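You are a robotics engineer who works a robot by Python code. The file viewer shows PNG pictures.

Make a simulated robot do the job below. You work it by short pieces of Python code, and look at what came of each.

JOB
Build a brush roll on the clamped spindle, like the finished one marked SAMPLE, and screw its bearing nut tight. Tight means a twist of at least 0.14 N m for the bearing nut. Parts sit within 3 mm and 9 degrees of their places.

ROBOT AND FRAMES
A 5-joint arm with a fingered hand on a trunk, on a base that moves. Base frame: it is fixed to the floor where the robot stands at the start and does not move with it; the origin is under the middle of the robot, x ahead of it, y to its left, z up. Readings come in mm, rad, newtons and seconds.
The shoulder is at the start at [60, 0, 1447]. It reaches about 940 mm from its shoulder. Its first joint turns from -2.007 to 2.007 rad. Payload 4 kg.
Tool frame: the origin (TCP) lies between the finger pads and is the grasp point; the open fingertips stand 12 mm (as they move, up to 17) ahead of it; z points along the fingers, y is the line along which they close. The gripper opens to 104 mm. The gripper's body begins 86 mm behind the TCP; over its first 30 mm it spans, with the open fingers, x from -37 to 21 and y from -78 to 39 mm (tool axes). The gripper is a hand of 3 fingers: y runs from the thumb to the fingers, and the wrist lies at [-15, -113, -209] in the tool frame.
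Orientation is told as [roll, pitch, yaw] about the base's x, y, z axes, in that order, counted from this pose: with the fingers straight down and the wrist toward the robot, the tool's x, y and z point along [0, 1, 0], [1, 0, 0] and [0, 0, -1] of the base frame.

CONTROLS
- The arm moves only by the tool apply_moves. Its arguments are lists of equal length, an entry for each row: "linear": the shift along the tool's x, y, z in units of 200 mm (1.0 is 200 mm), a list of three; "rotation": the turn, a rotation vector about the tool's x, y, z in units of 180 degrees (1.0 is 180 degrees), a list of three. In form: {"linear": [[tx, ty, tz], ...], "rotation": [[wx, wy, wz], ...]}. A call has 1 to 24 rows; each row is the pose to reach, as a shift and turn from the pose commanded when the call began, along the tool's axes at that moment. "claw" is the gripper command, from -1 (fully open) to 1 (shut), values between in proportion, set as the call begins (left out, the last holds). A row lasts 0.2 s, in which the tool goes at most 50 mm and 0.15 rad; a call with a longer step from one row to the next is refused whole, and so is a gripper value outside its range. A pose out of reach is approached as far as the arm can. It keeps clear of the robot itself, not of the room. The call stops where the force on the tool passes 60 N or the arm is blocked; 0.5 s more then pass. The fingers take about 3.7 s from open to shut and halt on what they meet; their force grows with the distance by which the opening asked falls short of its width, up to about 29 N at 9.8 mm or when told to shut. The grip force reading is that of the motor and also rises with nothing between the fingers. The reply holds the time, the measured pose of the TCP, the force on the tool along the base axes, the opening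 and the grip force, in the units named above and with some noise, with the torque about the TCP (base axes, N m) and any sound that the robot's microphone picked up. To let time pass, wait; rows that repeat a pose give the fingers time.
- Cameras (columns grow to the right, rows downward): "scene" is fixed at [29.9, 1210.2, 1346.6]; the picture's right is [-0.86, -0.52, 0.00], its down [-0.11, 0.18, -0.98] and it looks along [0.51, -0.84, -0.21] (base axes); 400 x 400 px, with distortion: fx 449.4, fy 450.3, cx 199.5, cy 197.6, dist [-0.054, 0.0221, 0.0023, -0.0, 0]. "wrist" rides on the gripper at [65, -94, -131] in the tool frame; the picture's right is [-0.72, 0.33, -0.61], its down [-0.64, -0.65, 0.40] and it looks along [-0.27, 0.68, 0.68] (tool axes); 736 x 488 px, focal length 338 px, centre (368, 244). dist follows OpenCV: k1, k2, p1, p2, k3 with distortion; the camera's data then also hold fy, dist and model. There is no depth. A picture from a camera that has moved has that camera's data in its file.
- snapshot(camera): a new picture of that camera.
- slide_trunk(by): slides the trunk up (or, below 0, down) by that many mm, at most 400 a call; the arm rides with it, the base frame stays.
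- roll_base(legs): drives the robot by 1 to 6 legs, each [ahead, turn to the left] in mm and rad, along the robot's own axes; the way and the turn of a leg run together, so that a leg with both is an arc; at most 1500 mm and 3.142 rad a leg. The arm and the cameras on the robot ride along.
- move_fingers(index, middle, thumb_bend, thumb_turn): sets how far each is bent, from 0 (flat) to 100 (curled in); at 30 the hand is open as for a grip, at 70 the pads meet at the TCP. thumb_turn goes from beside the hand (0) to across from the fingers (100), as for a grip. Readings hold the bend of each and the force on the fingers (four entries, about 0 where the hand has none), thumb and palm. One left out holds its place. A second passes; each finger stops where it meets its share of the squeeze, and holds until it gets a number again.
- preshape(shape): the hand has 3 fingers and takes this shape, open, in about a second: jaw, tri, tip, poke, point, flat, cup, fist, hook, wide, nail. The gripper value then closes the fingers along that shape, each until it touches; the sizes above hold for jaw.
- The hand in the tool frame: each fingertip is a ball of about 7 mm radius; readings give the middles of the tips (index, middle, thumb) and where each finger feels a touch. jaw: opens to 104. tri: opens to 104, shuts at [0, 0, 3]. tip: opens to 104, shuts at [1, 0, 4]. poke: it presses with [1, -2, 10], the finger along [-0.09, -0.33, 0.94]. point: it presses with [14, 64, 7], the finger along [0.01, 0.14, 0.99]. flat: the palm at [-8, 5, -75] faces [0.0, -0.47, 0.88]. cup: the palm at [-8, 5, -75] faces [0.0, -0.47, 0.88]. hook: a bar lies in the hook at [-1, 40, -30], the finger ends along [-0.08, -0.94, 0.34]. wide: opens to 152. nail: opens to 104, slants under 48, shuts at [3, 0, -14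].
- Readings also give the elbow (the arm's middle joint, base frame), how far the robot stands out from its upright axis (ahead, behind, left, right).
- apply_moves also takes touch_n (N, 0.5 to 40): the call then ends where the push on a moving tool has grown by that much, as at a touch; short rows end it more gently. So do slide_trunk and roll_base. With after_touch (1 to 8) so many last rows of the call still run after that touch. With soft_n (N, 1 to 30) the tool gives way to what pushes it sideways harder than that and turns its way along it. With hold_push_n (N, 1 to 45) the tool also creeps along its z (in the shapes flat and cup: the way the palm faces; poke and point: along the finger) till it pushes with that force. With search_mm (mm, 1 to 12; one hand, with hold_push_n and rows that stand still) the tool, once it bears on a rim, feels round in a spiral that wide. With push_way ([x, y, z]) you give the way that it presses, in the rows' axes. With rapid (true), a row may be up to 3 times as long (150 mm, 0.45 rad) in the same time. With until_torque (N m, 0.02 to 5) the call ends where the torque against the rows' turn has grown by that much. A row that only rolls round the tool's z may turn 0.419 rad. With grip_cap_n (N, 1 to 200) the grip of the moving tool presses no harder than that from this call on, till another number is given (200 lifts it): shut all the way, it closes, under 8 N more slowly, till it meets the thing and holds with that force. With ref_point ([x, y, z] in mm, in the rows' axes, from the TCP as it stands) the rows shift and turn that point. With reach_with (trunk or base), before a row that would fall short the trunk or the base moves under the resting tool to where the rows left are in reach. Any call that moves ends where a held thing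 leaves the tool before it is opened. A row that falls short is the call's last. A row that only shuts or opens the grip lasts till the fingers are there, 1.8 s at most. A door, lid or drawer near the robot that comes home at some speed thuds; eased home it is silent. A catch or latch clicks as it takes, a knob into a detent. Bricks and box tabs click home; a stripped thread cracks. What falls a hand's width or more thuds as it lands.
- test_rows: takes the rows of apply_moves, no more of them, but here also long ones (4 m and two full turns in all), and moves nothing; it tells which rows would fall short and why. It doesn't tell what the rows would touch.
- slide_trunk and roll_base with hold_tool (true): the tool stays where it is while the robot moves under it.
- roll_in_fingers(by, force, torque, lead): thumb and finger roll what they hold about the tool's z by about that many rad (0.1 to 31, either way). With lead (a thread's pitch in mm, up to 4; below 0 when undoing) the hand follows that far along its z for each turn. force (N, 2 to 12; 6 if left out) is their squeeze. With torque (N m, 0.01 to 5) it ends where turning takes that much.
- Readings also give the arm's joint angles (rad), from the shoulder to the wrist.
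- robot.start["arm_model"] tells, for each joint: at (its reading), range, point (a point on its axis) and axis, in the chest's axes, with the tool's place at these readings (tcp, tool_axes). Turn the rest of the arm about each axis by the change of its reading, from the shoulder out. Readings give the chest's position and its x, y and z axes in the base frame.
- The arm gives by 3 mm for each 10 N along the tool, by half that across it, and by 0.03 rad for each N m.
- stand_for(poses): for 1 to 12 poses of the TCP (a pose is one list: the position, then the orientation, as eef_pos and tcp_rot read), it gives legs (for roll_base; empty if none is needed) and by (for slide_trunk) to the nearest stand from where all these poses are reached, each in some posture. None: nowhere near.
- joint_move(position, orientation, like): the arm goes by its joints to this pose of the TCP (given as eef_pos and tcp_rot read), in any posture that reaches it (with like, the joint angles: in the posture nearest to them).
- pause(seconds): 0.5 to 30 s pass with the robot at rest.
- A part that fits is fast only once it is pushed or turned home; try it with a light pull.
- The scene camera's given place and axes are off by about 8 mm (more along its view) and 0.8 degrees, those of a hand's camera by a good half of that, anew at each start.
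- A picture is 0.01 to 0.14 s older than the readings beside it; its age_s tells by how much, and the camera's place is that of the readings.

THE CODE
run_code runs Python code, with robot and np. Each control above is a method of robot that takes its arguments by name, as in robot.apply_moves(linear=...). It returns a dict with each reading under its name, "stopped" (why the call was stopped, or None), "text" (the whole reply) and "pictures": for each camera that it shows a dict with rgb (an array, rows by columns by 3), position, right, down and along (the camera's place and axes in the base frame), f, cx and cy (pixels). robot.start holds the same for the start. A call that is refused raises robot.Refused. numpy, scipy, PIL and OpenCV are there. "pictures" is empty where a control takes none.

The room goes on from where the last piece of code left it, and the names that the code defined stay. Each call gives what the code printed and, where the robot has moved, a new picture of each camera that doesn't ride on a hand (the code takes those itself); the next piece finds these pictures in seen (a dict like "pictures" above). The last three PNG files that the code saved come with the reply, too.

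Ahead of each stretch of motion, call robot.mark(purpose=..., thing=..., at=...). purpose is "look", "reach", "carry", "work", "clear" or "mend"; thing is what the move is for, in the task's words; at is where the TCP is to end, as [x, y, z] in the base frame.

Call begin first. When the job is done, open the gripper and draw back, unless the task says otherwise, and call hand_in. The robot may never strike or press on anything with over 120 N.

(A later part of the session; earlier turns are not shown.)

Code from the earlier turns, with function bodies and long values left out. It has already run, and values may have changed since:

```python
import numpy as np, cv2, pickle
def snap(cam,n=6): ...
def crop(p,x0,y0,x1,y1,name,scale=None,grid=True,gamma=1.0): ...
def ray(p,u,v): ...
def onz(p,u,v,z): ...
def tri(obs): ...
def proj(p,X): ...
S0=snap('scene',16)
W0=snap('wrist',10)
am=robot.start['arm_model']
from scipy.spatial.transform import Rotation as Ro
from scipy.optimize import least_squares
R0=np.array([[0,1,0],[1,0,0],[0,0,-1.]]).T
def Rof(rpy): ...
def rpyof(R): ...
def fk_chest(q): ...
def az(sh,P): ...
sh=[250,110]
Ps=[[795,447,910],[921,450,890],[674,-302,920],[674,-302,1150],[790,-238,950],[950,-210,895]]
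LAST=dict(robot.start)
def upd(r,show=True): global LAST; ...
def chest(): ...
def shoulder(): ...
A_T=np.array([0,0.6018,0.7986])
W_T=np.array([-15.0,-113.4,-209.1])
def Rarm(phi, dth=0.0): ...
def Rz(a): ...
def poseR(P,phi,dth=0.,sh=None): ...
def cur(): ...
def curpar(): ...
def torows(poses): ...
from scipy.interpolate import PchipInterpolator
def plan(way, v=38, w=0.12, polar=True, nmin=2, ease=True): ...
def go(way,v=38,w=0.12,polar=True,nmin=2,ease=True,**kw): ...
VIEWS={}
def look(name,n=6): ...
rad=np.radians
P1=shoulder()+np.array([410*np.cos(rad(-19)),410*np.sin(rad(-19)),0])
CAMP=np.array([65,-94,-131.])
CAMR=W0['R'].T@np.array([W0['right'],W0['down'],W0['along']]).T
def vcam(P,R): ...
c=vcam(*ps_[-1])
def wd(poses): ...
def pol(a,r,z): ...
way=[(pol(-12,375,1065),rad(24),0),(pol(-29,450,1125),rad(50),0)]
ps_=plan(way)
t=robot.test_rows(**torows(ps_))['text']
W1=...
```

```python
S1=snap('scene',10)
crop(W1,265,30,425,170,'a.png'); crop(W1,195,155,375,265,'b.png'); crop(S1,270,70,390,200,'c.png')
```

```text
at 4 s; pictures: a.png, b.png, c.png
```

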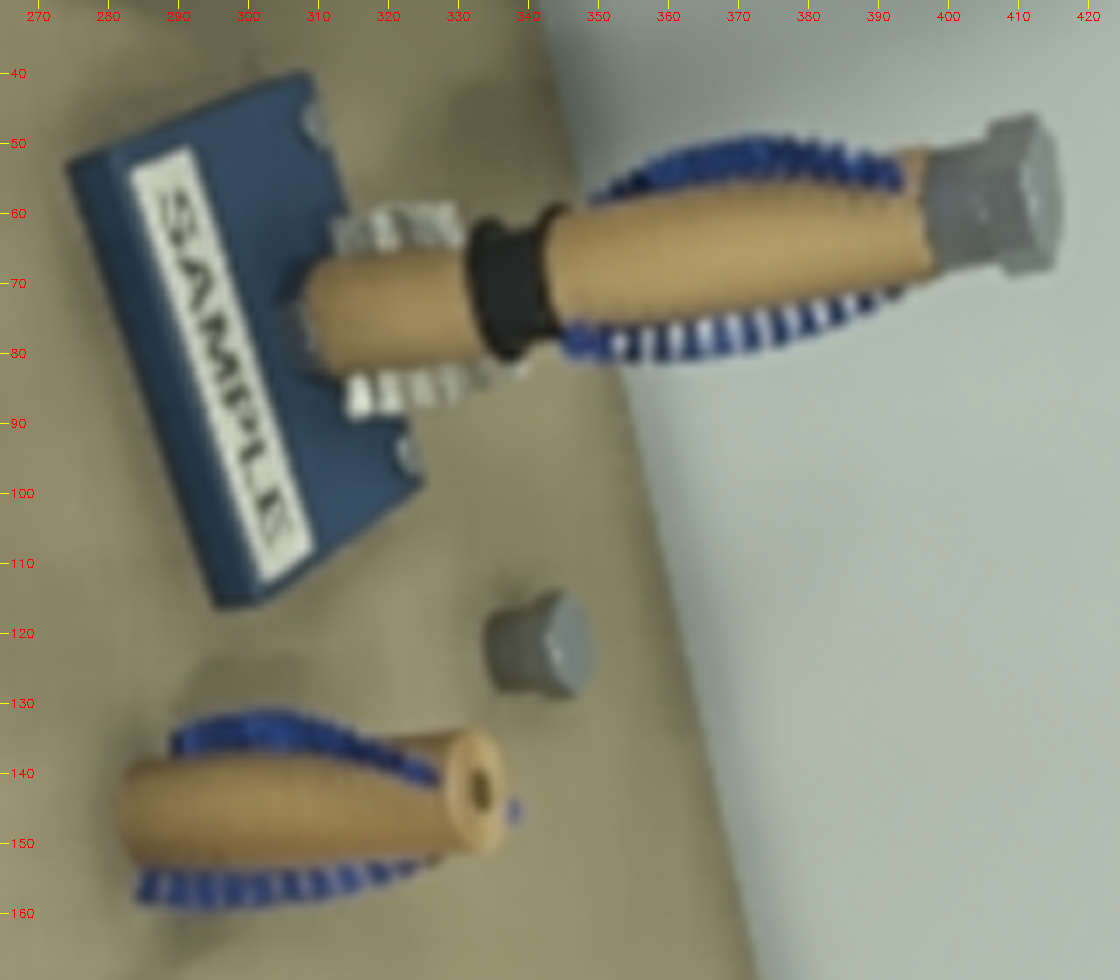

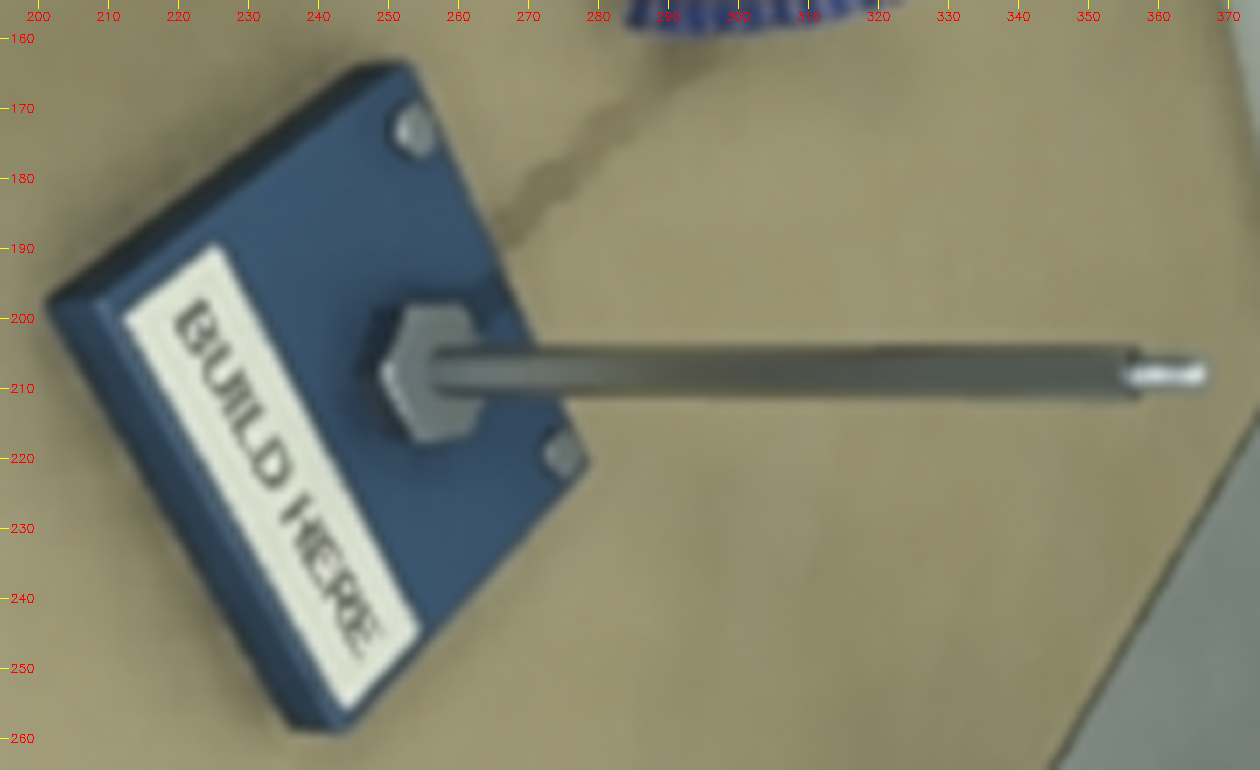

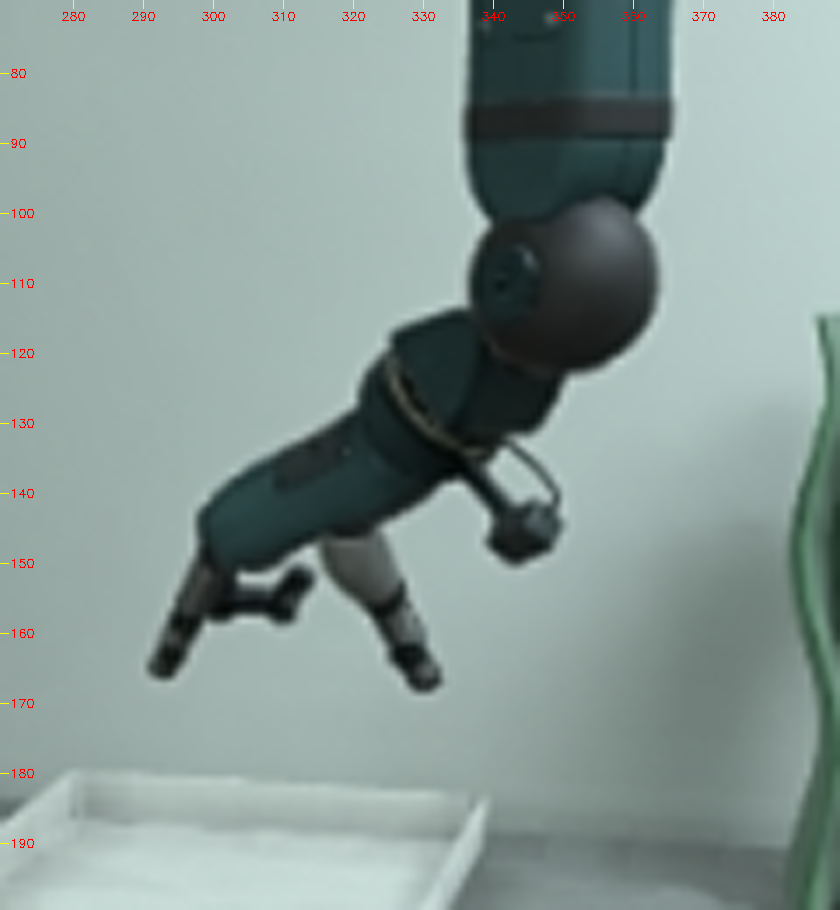

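```python
for i in range(4):
    r=robot.snapshot(camera='wrist'); p=r['pictures']['wrist']; print(p['position'],p['right'],p['along'], list(r.keys()))
print(W1['R'].T@(W1['position']-W1['P']),(W1['R'].T@np.array([W1['right'],W1['down'],W1['along']]).T).T)
q=LAST['joint angles']; P,R,_=fk_chest(q); c,A=chest(); print(c+A@P,LAST['eef_pos'],rpyof(A@R),c)
print('spindle tip',tri([(S0,262,181),(W1,366,208)]))
print('sample top',tri([(W0,548,96),(W1,413,57)]))
print('nut top',tri([(W0,493,164),(W1,346,121.5)]),tri([(S0,186.5,215),(W1,346,121.5)]))
crop(S0,240,165,320,250,'a.png'); crop(S0,290,110,400,240,'b.png'); crop(W1,40,0,300,100,'c.png')
```

```text
[ 337.2 -105.9 1192.9] [ 0.363 -0.163  0.917] [ 0.788 -0.471 -0.396] ['stopped', 'text', 'taken', 'pictures']
[ 337.2 -105.9 1192.9] [ 0.363 -0.163  0.917] [ 0.788 -0.471 -0.396] ['stopped', 'text', 'taken', 'pictures']
[ 337.2 -105.9 1192.9] [ 0.363 -0.163  0.917] [ 0.788 -0.471 -0.396] ['stopped', 'text', 'taken', 'pictures']
[ 337.2 -105.9 1192.9] [ 0.363 -0.163  0.917] [ 0.788 -0.471 -0.396] ['stopped', 'text', 'taken', 'pictures']
[  66.639  -94.211 -130.511] [[-0.719  0.325 -0.614]
 [-0.64  -0.653  0.405]
 [-0.269  0.684  0.678]]
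[ 453.961 -215.445 1126.627] [454.5, -215.6, 1125.4] [-0.619 -0.001  0.192] [   0.     1.1 1447.5]
spindle tip (array([ 647.403, -243.223, 1054.721]), [10.5, 10.5])
sample top (array([ 845.327, -111.476, 1057.584]), [0.4, 0.4])
nut top (array([ 961.24 , -202.001,  882.393]), [0.4, 0.4]) (array([ 938.013, -197.871,  903.355]), [8.7, 8.7])
at 4 s; pictures: a.png, b.png, c.png
```

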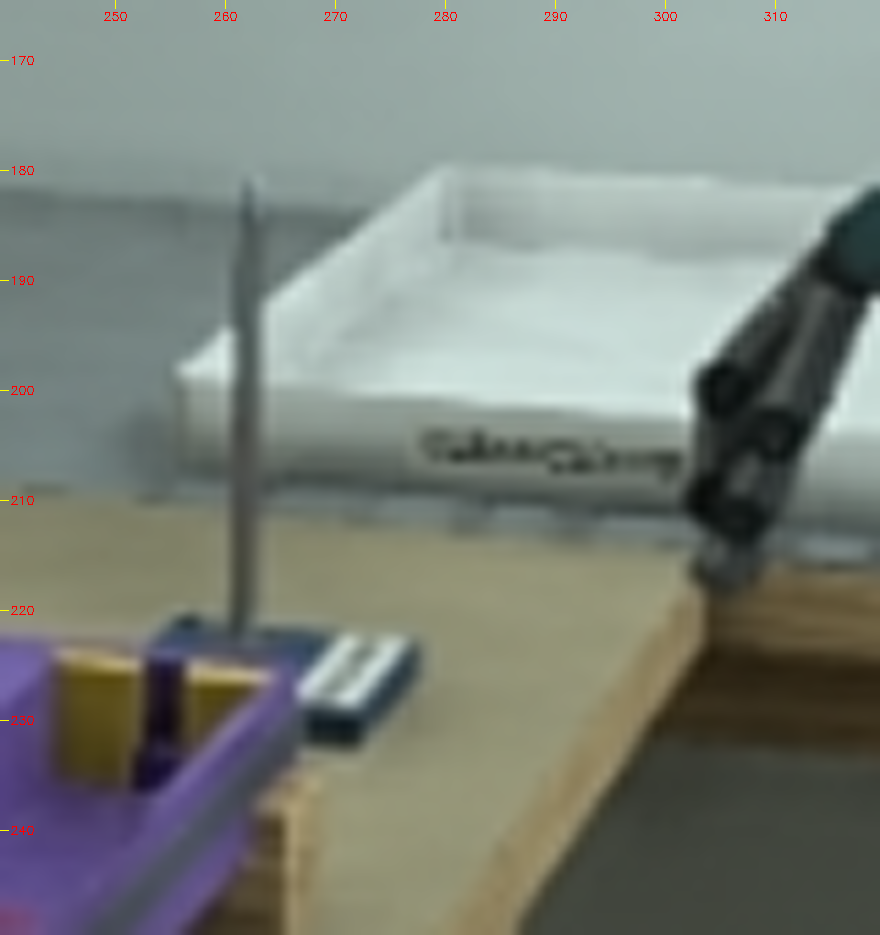

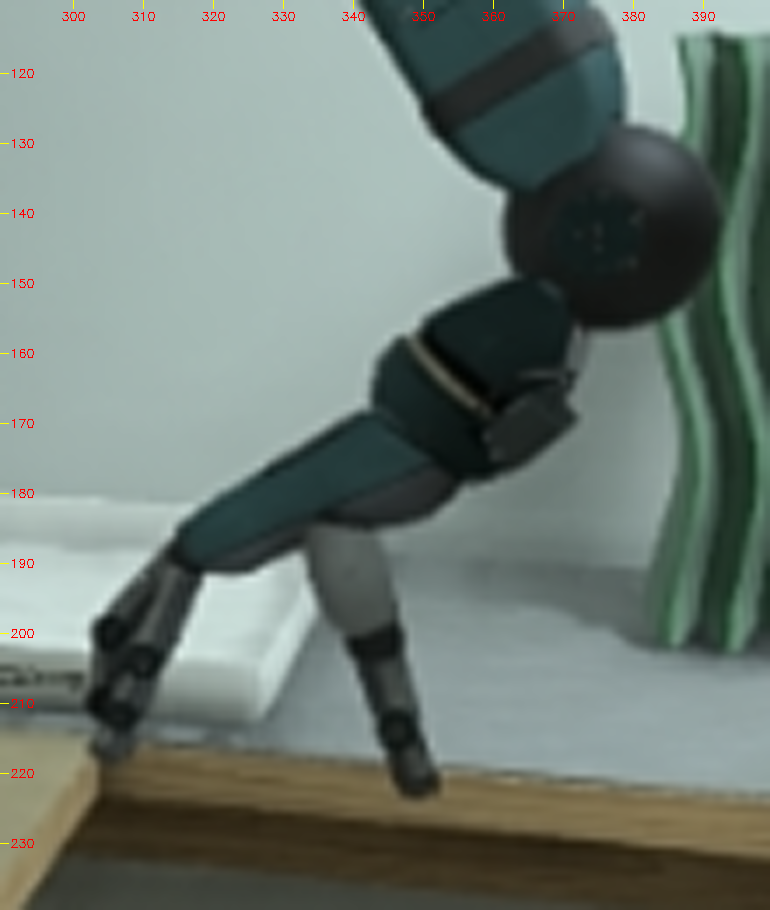

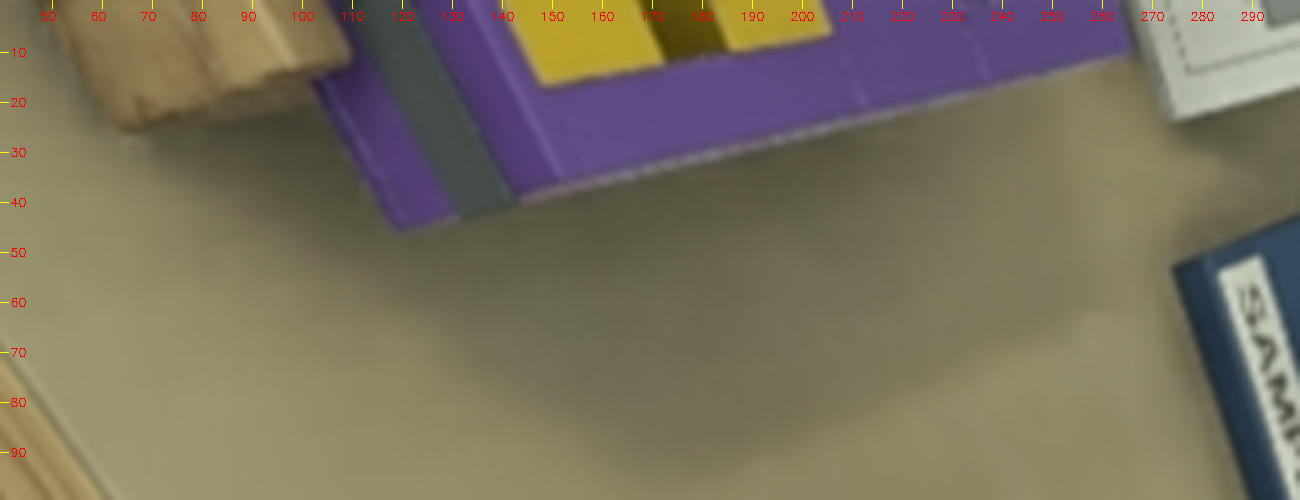

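```python
VIEWS['S']=S0
OBS=[]   # (view, point, u, v, sigma)
def ob(pt,sig=0.7,**kw):
    for k,(u,v) in kw.items(): OBS.append((k,pt,u,v,sig))
# a point name is 'xygroup/zgroup' : points share xy or z through these names
ob('sam/samtop',S=(193.6,179.5),W0=(548,96),W1=(413.2,57))
ob('sam/samnutb',S=(193.6,185.2),W0=(535.5,105.5),W1=(399,60),sig=1.2)
ob('sam/sampt',S=(194,207.6),W0=(492,136.5),W1=(346,68.3),sig=1.2)
ob('sam/sampb',S=(194,212.3),W0=(483.5,142.5),W1=(335.5,71),sig=1.2)
ob('sam/collar',S=(194.3,224.3),W0=(465.5,156),W1=(313,74.5),sig=1.2)
ob('sp/tip',S=(262,181),W1=(366,208))
ob('sp/collar',S=(261.4,222),W1=(257.3,207.8))
ob('sp/shoulder',W1=(356,207.8))
ob('long/longtop',S=(226.4,205),W1=(332.7,142.5))
ob('long/table',W1=(286.5,146),sig=1.2)
ob('nut/nuttop',S=(186.7,215),W0=(493,164),W1=(346,121.5),sig=1)
ob('nut/table',W1=(336.8,122.3),sig=1)
ob('st1/stud',S=(222.7,234),W0=(337,70.5)); ob('st2/stud',S=(234.7,223.5),W0=(408.5,136.5))
ob('or1/or',S=(238.8,277.5),W0=(168.5,75)); ob('or2/or',S=(233,284.5),W0=(117,36))
ob('blk/table',S=(248.5,272.8),W0=(259.5,153.5))
ob('pl1/table',S=(272,232.2),W1=(201,198)); ob('pl1/plate',S=(272,229.3),W1=(208.5,197.7))
ob('pl2/plate',S=(277.5,222.8),W1=(243.5,259.5)); ob('pl2/table',W1=(236,258.5))
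ob('pl3/plate',W1=(253,163.5)); ob('pl4/plate',W1=(279,220.5))
ob('sl1/table',W0=(441.5,138.5),W1=(274,52.8),sig=30)
ob('sl2/plate',S=(211.3,224),W1=(301,116.3),sig=1); ob('sl2/table',W1=(295.3,116.7))
ob('sl3/plate',W0=(446,134.8),W1=(308.5,39.7)); ob('sl4/plate',W1=(325,98.5)); ob('sl0/table',W1=(274,52.8))
OBS=[o for o in OBS if o[1]!='sl1/table']
ob('tc/table',S=(303,216),W1=(270,389),sig=1.5)
ob('tb/table',W1=(380,205),sig=1)
ob('hd1/hd',S=(242.5,250.5),W0=(234.5,60.5),sig=1); ob('hd2/hd',S=(189.8,244),W0=(296,10.5),sig=1); ob('hd3/hd',S=(221,220.7),W0=(446.5,150.5),W1=(266,10),sig=1);ob('hd4/hd',S=(266.5,224),W1=(152.5,37),sig=1)
KN=[]  # known points of the robot: (view, X, u, v, sigma)
def toolpose(p):
    M=np.array([p['right'],p['down'],p['along']]).T; R=M@CAMR.T; U,_,Vt=np.linalg.svd(R); R=U@Vt; return p['position']-R@CAMP,R
CAMP=np.array([65.4,-93.9,-131.2])
CAMR=np.mean([p['R'].T@np.array([p['right'],p['down'],p['along']]).T for p in (W0,W1)],0)
def tw(p,x): P,R=toolpose(p); return P+R@np.array(x)
KN+=[('S',tw(W0,[0.5,-59.6,2]),349.2,220.8,0.7),('S',tw(W0,[6,58.5,3]),305.3,215.8,1),('S',tw(W0,W_T),377,142,1.)]
KN+=[('S',tw(W1,[0.5,-59.6,2]),330.2,166,0.7),('S',tw(W1,[0.8,58.2,2.4]),292.8,164.4,.7),('S',tw(W1,W_T),350,110.2,1.)]
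def corr(p,e):
    q=dict(p); M=np.array([p['right'],p['down'],p['along']]).T; M2=M@Ro.from_rotvec(e[3:6]/1000).as_matrix()
    q['position']=p['position']+M@e[:3]; q['right'],q['down'],q['along']=M2.T; return q
def shiftcam(p,b):
    q=dict(p); c=np.array(p['state']['chest position']); c[2]=0; M=Rz(b[2]/1000)
    q['position']=c+M@(p['position']-c)+np.array([b[0],b[1],0])
    for k in('right','down','along'): q[k]=M@p[k]
    return q
STAND={'W0':0,'W1':0}; PRI=[]
def ba(verbose=True):
    global EW,ES,XY,Z,EB
    gx=sorted({o[1].split('/')[0] for o in OBS}); gz=sorted({o[1].split('/')[1] for o in OBS}); ns=max(STAND.values())
    x0=np.r_[np.zeros(12+3*ns),np.ravel([globals().get('XY',{}).get(g,[750,0.]) for g in gx]),[globals().get('Z',{}).get(g,920.) for g in gz]]
    o0=12+3*ns
    def un(x): return x[:6],x[6:12],np.r_[np.zeros(3),x[12:o0]].reshape(-1,3),{g:x[o0+2*i:o0+2+2*i] for i,g in enumerate(gx)},{g:x[o0+2*len(gx)+i] for i,g in enumerate(gz)}
    def res(x):
        ew,es,eb,xy,z=un(x); used={o[0] for o in OBS}|{k[0] for k in KN}
        C={k:(corr(VIEWS[k],es) if k=='S' else shiftcam(corr(VIEWS[k],ew),eb[STAND[k]])) for k in used}; r=[]
        for k,pt,u,v,s in OBS:
            a,b=pt.split('/'); r+=list((proj(C[k],[*xy[a],z[b]])-[u,v])/s)
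        for k,X,u,v,s in KN: r+=list((proj(C[k] if k=='S' else corr(VIEWS[k],ew),X)-[u,v])/s)
        r+=list(ew/[3,3,4,6,6,6])+list(es/[6,6,10,10,10,10])+list((eb[1:]/[3,3,4]).ravel())
        for f in PRI: r+=list(np.atleast_1d(f(xy,z)))
        return np.array(r)
    s=least_squares(res,x0,loss='soft_l1',f_scale=2,x_scale='jac'); EW,ES,EB,XY,Z=un(s.x)
    sd=np.sqrt(np.diag(np.linalg.pinv(s.jac.T@s.jac))); a,b,c,sxy,sz=un(sd)
    print('EW',EW,'+-',a); print('ES',ES); print('EB',EB[1:].tolist(),'cost',s.cost)
    for i,o in enumerate(OBS+KN):
        if np.abs(s.fun[2*i:2*i+2]).max()>2: print('  off',o[:2],s.fun[2*i:2*i+2]*o[4])
    if verbose:
        print({g:(np.round(XY[g],1).tolist(),round(float(sxy[g].max()),1)) for g in gx}); print({g:(round(float(Z[g]),1),round(float(sz[g]),1)) for g in gz})
ba()
```

```text
EW [ 0.553 -0.342 -6.642 -3.087 -4.201  0.811] +- [2.021 2.097 2.337 3.878 3.759 2.936]
ES [ 6.211 -0.614 -1.241 -9.755  3.205 10.365]
EB [] cost 23.65514724133007
  off ('S', 'blk/table') [ 0.899 -3.807]
{'blk': ([510.1, 135.5], 2.2), 'hd1': ([505.1, 193.8], 2.3), 'hd2': ([653.4, 214.8], 3.0), 'hd3': ([693.0, -39.9], 3.0), 'hd4': ([543.8, -62.4], 2.4), 'long': ([756.7, -195.0], 3.7), 'nut': ([930.9, -195.5], 5.1), 'or1': ([492.8, 236.6], 2.1), 'or2': ([486.8, 283.6], 2.1), 'pl1': ([583.1, -204.6], 2.6), 'pl2': ([595.7, -292.0], 3.2), 'pl3': ([665.8, -192.5], 3.1), 'pl4': ([679.2, -279.5], 3.4), 'sam': ([840.1, -109.7], 3.4), 'sl0': ([788.9, -72.8], 3.6), 'sl2': ([799.7, -160.8], 3.6), 'sl3': ([869.0, -60.9], 4.0), 'sl4': ([883.0, -148.2], 4.6), 'sp': ([636.1, -240.3], 2.9), 'st1': ([596.0, 132.1], 2.6), 'st2': ([610.6, 25.3], 2.9), 'tb': ([1070.9, -429.5], 9.1), 'tc': ([562.9, -497.2], 6.3)}
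{'collar': (898.6, 2.8), 'hd': (947.0, 2.3), 'longtop': (956.0, 2.6), 'nuttop': (894.3, 3.4), 'or': (891.1, 2.4), 'plate': (887.5, 2.6), 'samnutb': (1038.4, 2.3), 'sampb': (939.4, 2.8), 'sampt': (957.2, 2.7), 'samtop': (1059.1, 2.0), 'shoulder': (1035.5, 2.1), 'stud': (962.2, 2.2), 'table': (875.3, 2.7), 'tip': (1047.5, 2.0)}
at 4 s; pictures: none, as the robot has not moved
```

```python
OBS=[o for o in OBS if o[1]!='blk/table']; ba(False)
def C(k): return corr(VIEWS[k],ES) if k=='S' else shiftcam(corr(VIEWS[k],EW),EB[STAND[k]] if k in STAND and STAND[k]<len(EB) else np.zeros(3))
zt=Z['table']; S=C('S'); print(zt)
print(' short',onz(S,96.3,290,zt), onz(S,95.5,274,zt+40))
print(' pulley',onz(S,61,280,zt),onz(S,60.7,273.5,zt+18))
print(' edge',onz(S,212,344,zt),onz(S,287,240,zt),onz(S,303,216,zt),onz(S,180,336.5,zt))
print(' wall',onz(S,40,282,zt),onz(S,88,256,zt),onz(S,186,205,zt), onz(C('W1'),342,30,zt))
print(' sign',onz(S,129,282,zt),onz(S,69,271,zt),onz(C('W1'),274,23.5,zt))
print('rack post', [onz(S,160,320,z) for z in (950,1000,1050,1100)])
print('rack edge', [onz(S,80,399,z) for z in (950,1000,1050,1100)])
print('rack side', [onz(S,0,280,z) for z in (950,1000,1050,1100)])
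print('sign top', [onz(S,75,177,z) for z in (1140,1150,1160)])
print('leg FR', onz(C('W1'),0,275,0),onz(C('W1'),18,263,0))
for k in('W0','W1'): print(k,proj(C(k),tw(VIEWS[k],[0.5,-59.6,2])),proj(C(k),tw(VIEWS[k],[6,58.5,3] if k=='W0' else [0.8,58.2,2.4])))
crop(W1,280,380,350,450,'a.png',scale=10);crop(W1,370,190,440,260,'b.png',scale=10); crop(W0,0,20,140,170,'c.png',gamma=0.6)
```

```text
EW [ 0.642  0.365 -5.449 -0.738 -0.897  0.524] +- [1.994 2.101 2.249 3.821 3.72  2.926]
ES [ 3.352  4.506 -0.453 -5.269  5.29  11.507]
EB [] cost 12.020161679103357
879.8508796993143
 short [777.406 457.074 879.851] [780.667 452.825 919.851]
 pulley [902.339 457.164 879.851] [901.98  456.611 897.851]
 edge [407.856 531.375 879.851] [ 505.064 -148.249  879.851] [ 555.221 -468.022  879.851] [476.535 538.659 879.851]
 wall [940.122 494.129 879.851] [971.624 287.407 879.851] [1061.539 -403.246  879.851] [1020.437  -45.936  879.851]
 sign [738.538 377.959 879.851] [931.256 401.836 879.851] [803.117 -38.645 879.851]
rack post [array([471.184, 610.287, 950.   ]), array([ 414.482,  686.681, 1000.   ]), array([ 357.78 ,  763.074, 1050.   ]), array([ 301.078,  839.468, 1100.   ])]
rack edge [array([435.629, 844.073, 950.   ]), array([ 383.459,  890.67 , 1000.   ]), array([ 331.288,  937.266, 1050.   ]), array([ 279.118,  983.863, 1100.   ])]
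rack side [array([889.346, 640.826, 950.   ]), array([ 779.347,  713.328, 1000.   ]), array([ 669.348,  785.829, 1050.   ]), array([ 559.349,  858.33 , 1100.   ])]
sign top [array([ 906.984,  377.999, 1140.   ]), array([ 863.449,  419.11 , 1150.   ]), array([ 819.915,  460.222, 1160.   ])]
leg FR [ 630.112 -423.834    0.   ] [ 673.535 -415.484    0.   ]
W0 [307.539 422.995] [382.818 231.932]
W1 [307.556 423.004] [389.003 237.064]
at 4 s; pictures: a.png, b.png, c.png
```

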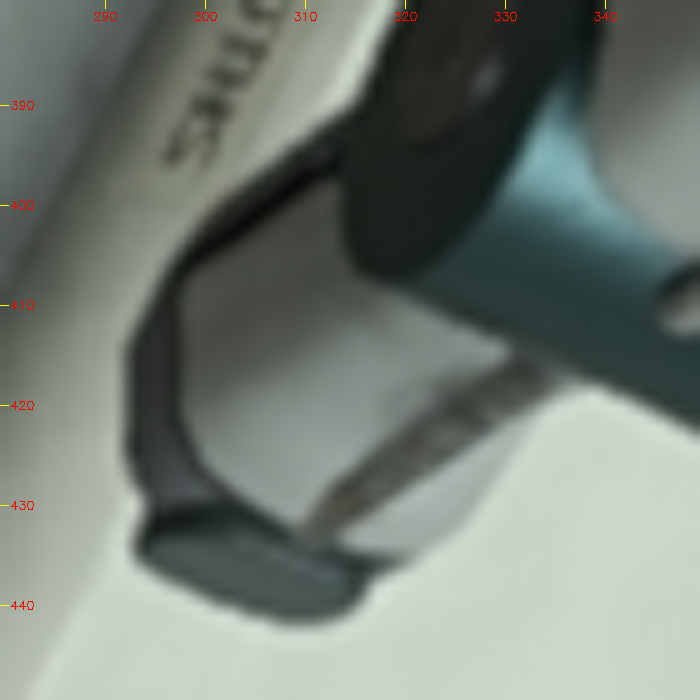

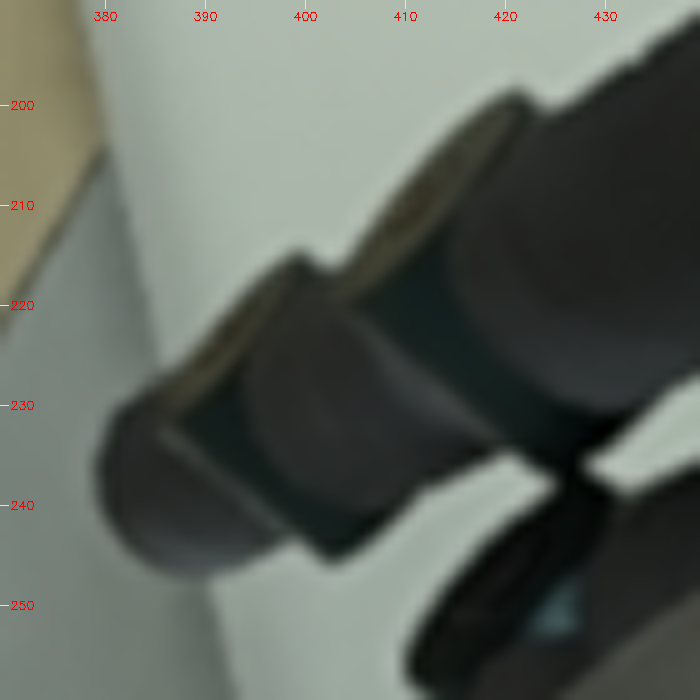

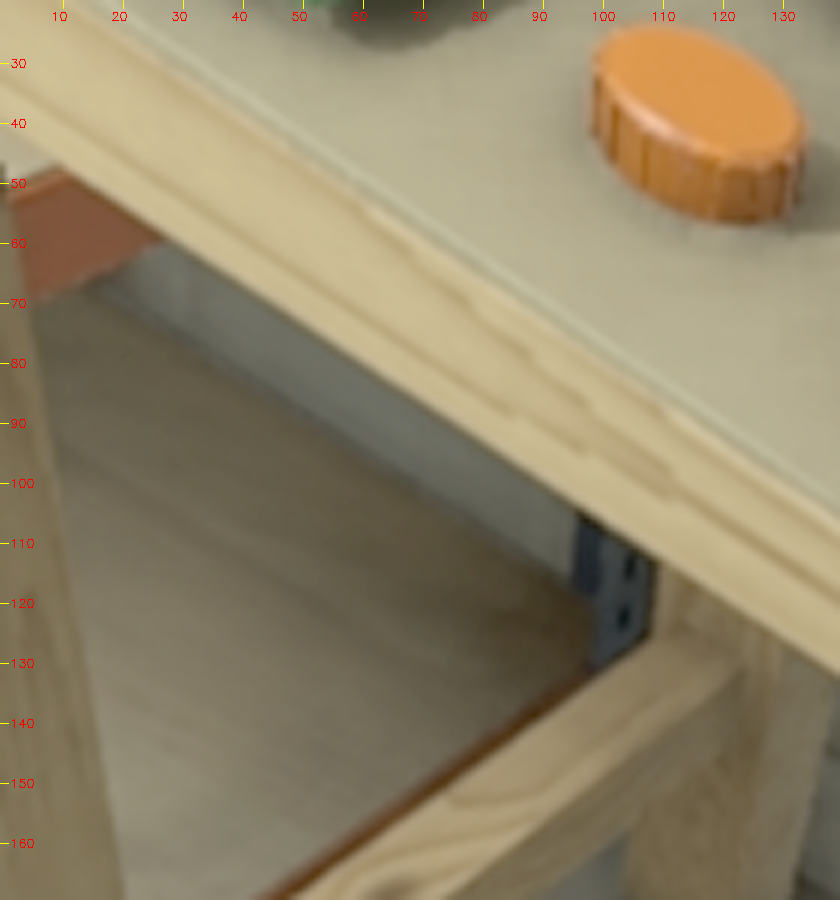

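```python
robot.mark(purpose='reach',thing='short brush sleeve',at=[778,456,910])
r=upd(robot.roll_base(legs=[[0,0.68]])); print(r['robot x, y, heading'],r['stands out'],r['chest position'])
W2=look('W2',10); STAND['W2']=1; crop(W2,0,0,736,488,'a.png',scale=2)
```

```text
{'stopped': None, 'time': 5.8, 'eef_pos': [490.1, 112.9, 1123.9], 'tcp_rot': [-0.619, 0.0, 0.861], 'wrist_force': [-0.2, -1.1, 0.2], 'moment': [-0.03, 0.03, 0.04], 'gripper_width': 103.9, 'grip_force': 0.0, 'finger forces': [0.0, 0.0, 0.0, 0.1, 0.0, 0.0], 'fingertips': [[0.2, 58.1, 2.2], [-9.8, -4.3, -47.4], [0.3, -60.2, 2.5]], 'joint angles': [0.464, 0.787, 0.0, 2.388, 0.0, -0.897, -0.869]}
[-1.6, 1.5, 0.671] [521.0, 286.0, 326.0, 326.0] [0.0, 0.8, 1447.4]
at 6 s; pictures: scene, a.png
```

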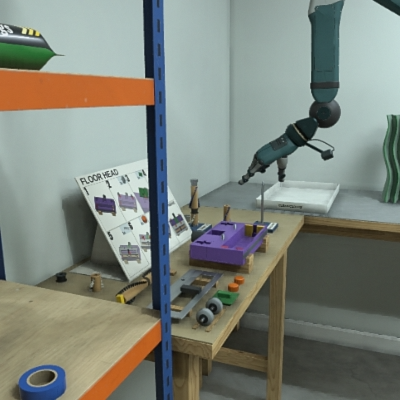

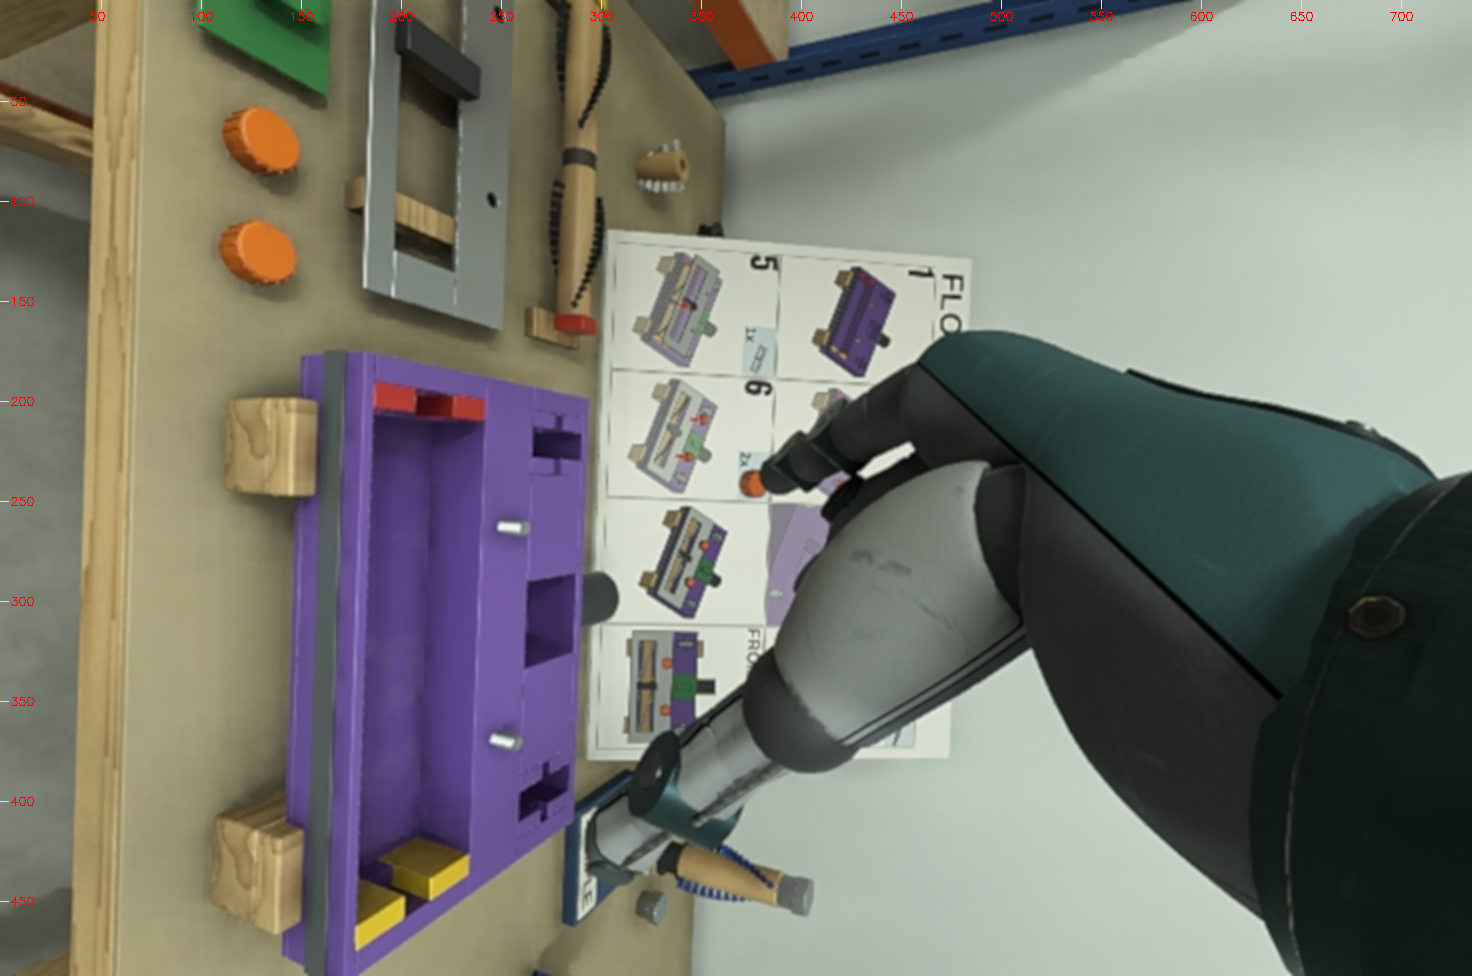

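```python
crop(W2,290,50,390,130,'a.png'); crop(W2,270,365,420,480,'b.png'); S2=snap('scene',8); crop(S2,225,80,350,200,'c.png')
print(toolpose(W2)[0],rpyof(toolpose(W2)[1]))
```

```text
[ 489.561  112.812 1123.46 ] [-0.617  0.     0.863]
at 6 s; pictures: a.png, b.png, c.png
```

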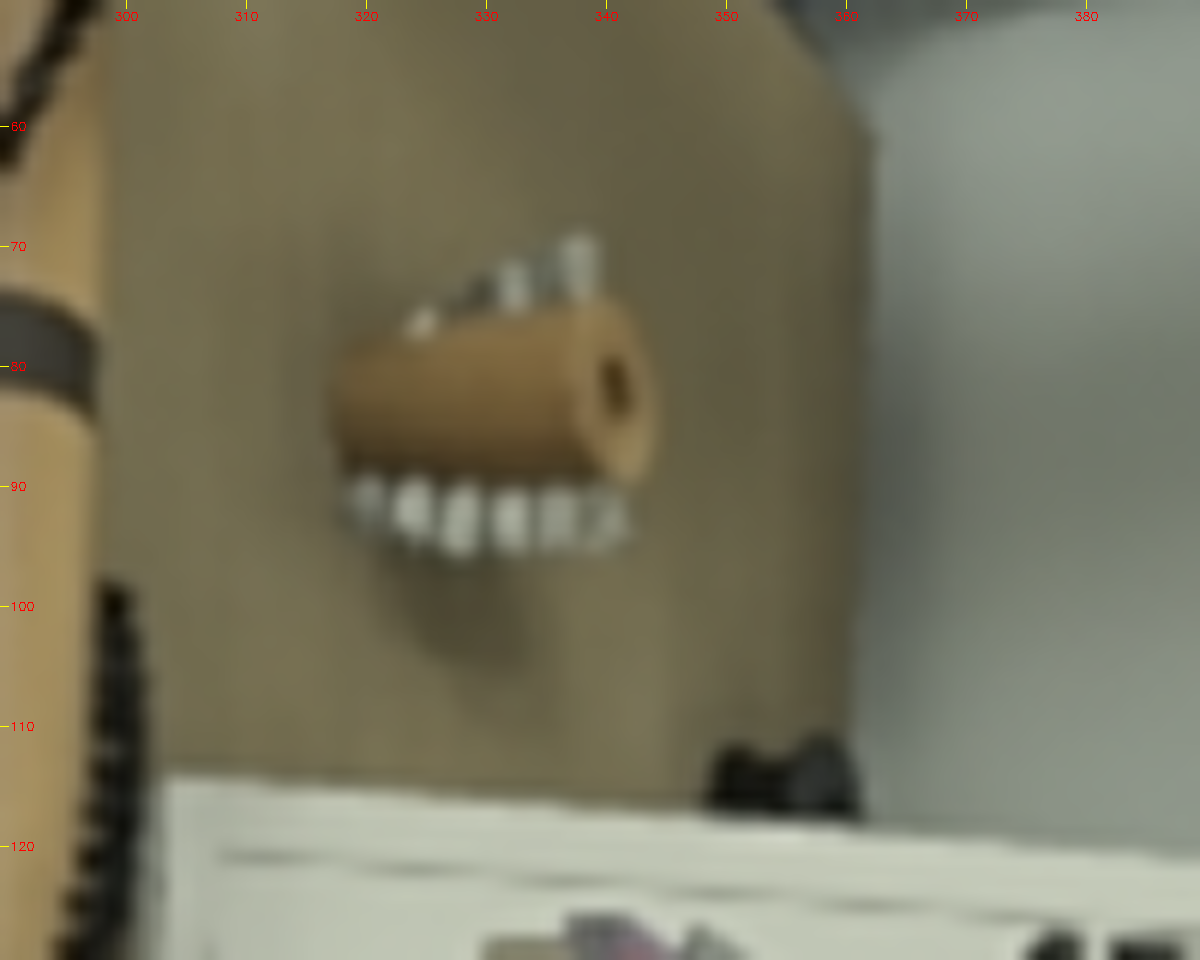

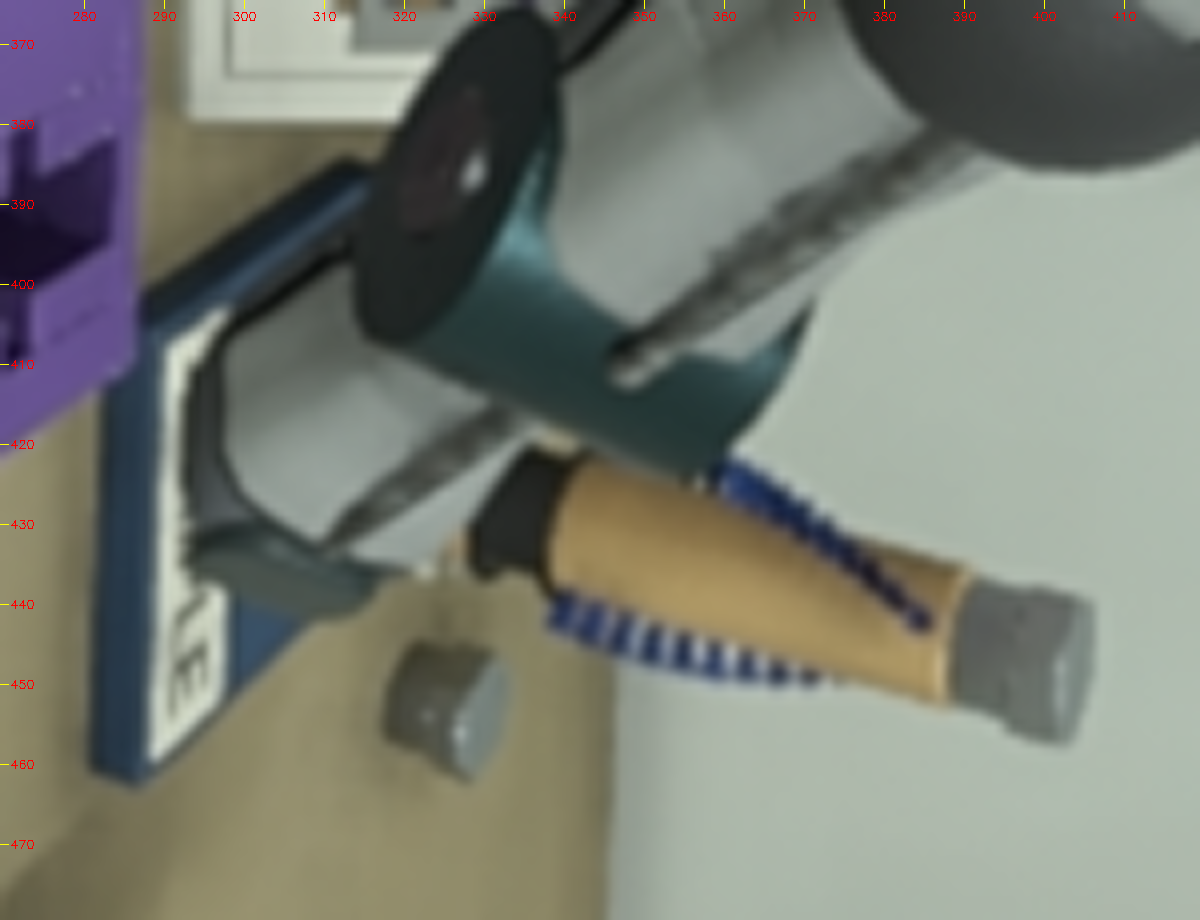

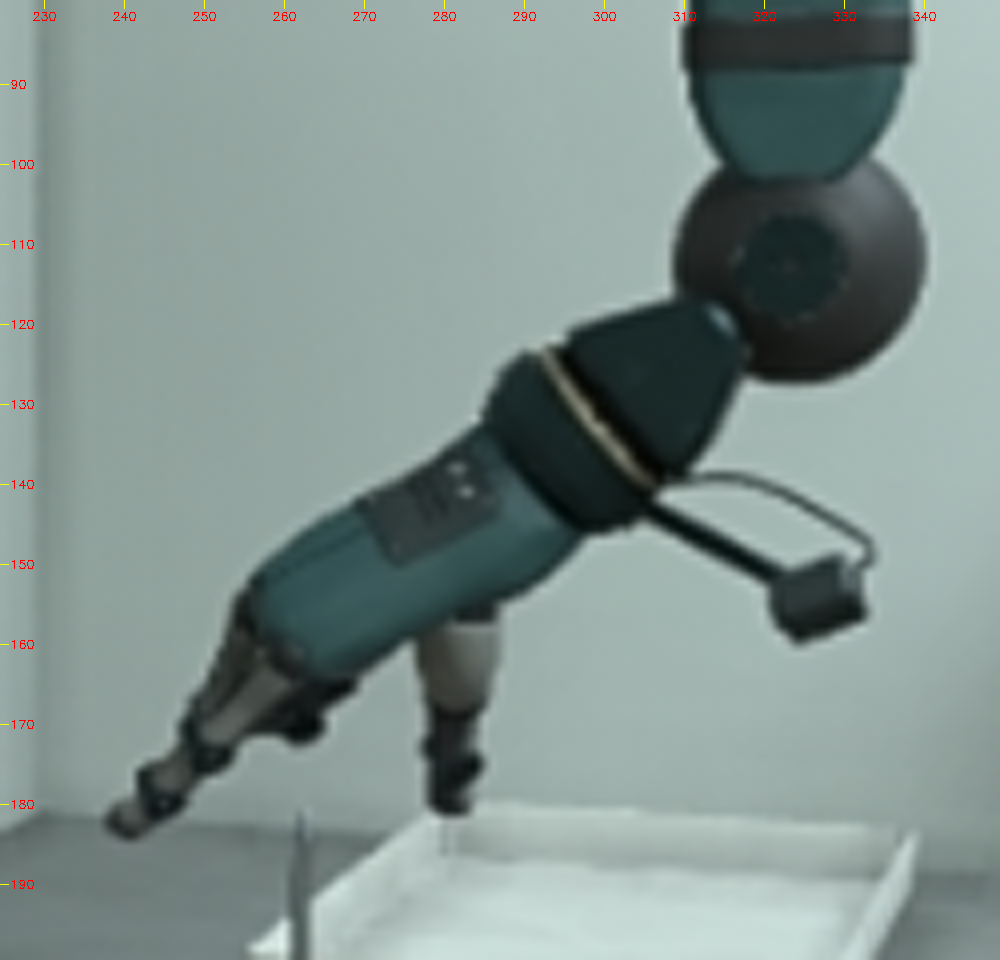

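```python
ob('sam/samtop',W2=(403.5,448)); ob('sam/samnutb',W2=(389.5,444.3),sig=1.2); ob('nut/nuttop',W2=(329.8,454),sig=1); ob('nut/table',W2=(321,451.3),sig=1)
ob('sl2/table',W2=(280.8,460.5)); ob('sl2/plate',W2=(287,462.8))
ob('st1/stud',W2=(263,264));ob('st2/stud',W2=(259,371)); ob('or1/or',W2=(132.5,125.5)); ob('or2/or',W2=(134,69.5))
ob('hd1/hd',W2=(183,176),sig=1); ob('hd2/hd',W2=(293.5,199),sig=1); ob('hd3/hd',W2=(286.5,409.5),sig=1)
ob('short/shorttop',S=(95.6,274),W2=(340.8,82)); ob('short/table',S=(96.2,289.5),W2=(320.5,84.5),sig=1)
ob('pul/pultop',S=(60.7,273.5),W2=(358.8,117),sig=1); ob('pul/table',S=(61,280),W2=(351.3,117.7),sig=1)
ob('sg1/sgb',S=(129,282),W2=(303.3,114)); ob('sg2/sgb',W1=(274,23.5),W2=(293,379.7)); ob('sg3/sgt',S=(75,177),W2=(486,129),sig=1); ob('sg4/sgt',W2=(474,378))
ob('tbl/table',W2=(362.5,60.7))
KN+=[('S',tw(W2,[0.5,-59.6,2]),280.8,178.7,0.7),('S',tw(W2,[0.8,58.2,2.4]),240.6,181.7,.7),('S',tw(W2,W_T),324.4,112,1.)]
KN+=[('W1',tw(W1,[0.5,-59.6,2]),308.5,421.5,2.),('W1',tw(W1,[0.8,58.2,2.4]),389.3,237.2,1.2)]
ba()
S=C('S')
print('wall',onz(S,40,282,Z['table']),onz(C('W2'),360.3,112,Z['table']),onz(C('W2'),346,460,Z['table']))
print('roll',onz(C('W2'),288,162,905),onz(S,120,298,905))
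```

```text
EW [ 0.397 -0.315 -7.559 -3.454 -1.55  -0.528] +- [0.789 0.9   1.305 2.376 2.707 1.229]
ES [ 4.201  6.12   4.244 -4.651  5.831 10.257]
EB [[0.07862724886728704, -3.688743366261772, 1.4841788338422133]] cost 20.061633913945023
  off ('W0', 'nut/nuttop') [2.395 1.921]
{'hd1': ([505.1, 193.5], 1.4), 'hd2': ([652.3, 214.7], 2.2), 'hd3': ([692.4, -40.1], 2.1), 'hd4': ([543.1, -62.6], 1.6), 'long': ([753.5, -194.4], 2.8), 'nut': ([924.6, -195.4], 3.5), 'or1': ([492.9, 236.3], 1.4), 'or2': ([486.1, 283.2], 1.3), 'pl1': ([580.6, -203.9], 1.6), 'pl2': ([593.3, -290.6], 1.7), 'pl3': ([662.9, -192.1], 2.2), 'pl4': ([676.5, -278.5], 2.4), 'pul': ([899.0, 455.1], 3.0), 'sam': ([837.5, -109.4], 2.4), 'sg1': ([736.5, 377.1], 2.3), 'sg2': ([798.2, -39.2], 2.7), 'sg3': ([882.7, 397.5], 3.5), 'sg4': ([937.7, -14.5], 21.7), 'short': ([777.7, 451.6], 2.3), 'sl0': ([784.1, -73.3], 2.7), 'sl2': ([795.6, -160.4], 2.4), 'sl3': ([864.7, -61.2], 3.1), 'sl4': ([878.8, -148.0], 3.6), 'sp': ([634.4, -239.7], 2.1), 'st1': ([595.7, 131.8], 1.9), 'st2': ([611.3, 24.3], 2.0), 'tb': ([1066.5, -427.8], 7.6), 'tbl': ([918.5, 594.8], 4.2), 'tc': ([560.9, -494.4], 4.1)}
{'collar': (901.1, 2.1), 'hd': (947.7, 1.4), 'longtop': (958.6, 2.0), 'nuttop': (898.4, 2.3), 'or': (891.3, 1.5), 'plate': (890.9, 1.7), 'pultop': (896.1, 2.5), 'samnutb': (1039.8, 1.6), 'sampb': (941.7, 2.2), 'sampt': (959.4, 2.1), 'samtop': (1060.6, 1.4), 'sgb': (881.6, 1.9), 'sgt': (1143.4, 1.7), 'shorttop': (918.5, 1.9), 'shoulder': (1037.2, 1.6), 'stud': (963.2, 1.4), 'table': (879.4, 1.7), 'tip': (1049.1, 1.5)}
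wall [937.094 492.342 879.375] [934.089 486.394 879.375] [1044.821 -260.919  879.375]
roll [686.359 277.592 905.   ] [657.526 502.107 905.   ]
at 6 s; pictures: none, as the robot has not moved
```

```python
r=upd(robot.roll_base(legs=[[325,0]])); print(r['robot x, y, heading'],r['stands out'],r['chest position'],shoulder())
W3=look('W3',10); STAND['W3']=2; crop(W3,0,0,736,488,'a.png',scale=2)
S3=snap('scene',6); crop(S3,0,0,400,400,'b.png',scale=3)
```

```text
{'stopped': None, 'time': 8.3, 'eef_pos': [740.9, 308.9, 1123.0], 'tcp_rot': [-0.619, 0.001, 0.859], 'wrist_force': [0.7, 0.1, -1.3], 'moment': [-0.01, -0.01, -0.01], 'gripper_width': 103.9, 'grip_force': 0.1, 'finger forces': [0.0, 0.0, 0.2, 0.1, 0.1, 0.1], 'fingertips': [[0.2, 58.1, 2.2], [-9.8, -4.3, -47.4], [0.3, -60.2, 2.5]], 'joint angles': [0.463, 0.787, 0.0, 2.388, 0.0, -0.897, -0.869]}
[245.5, 194.8, 0.668] [522.0, 286.0, 326.0, 326.0] [250.5, 199.2, 1445.7] [ 297.648  236.31  1445.646]
at 8 s; pictures: scene, a.png, b.png
```

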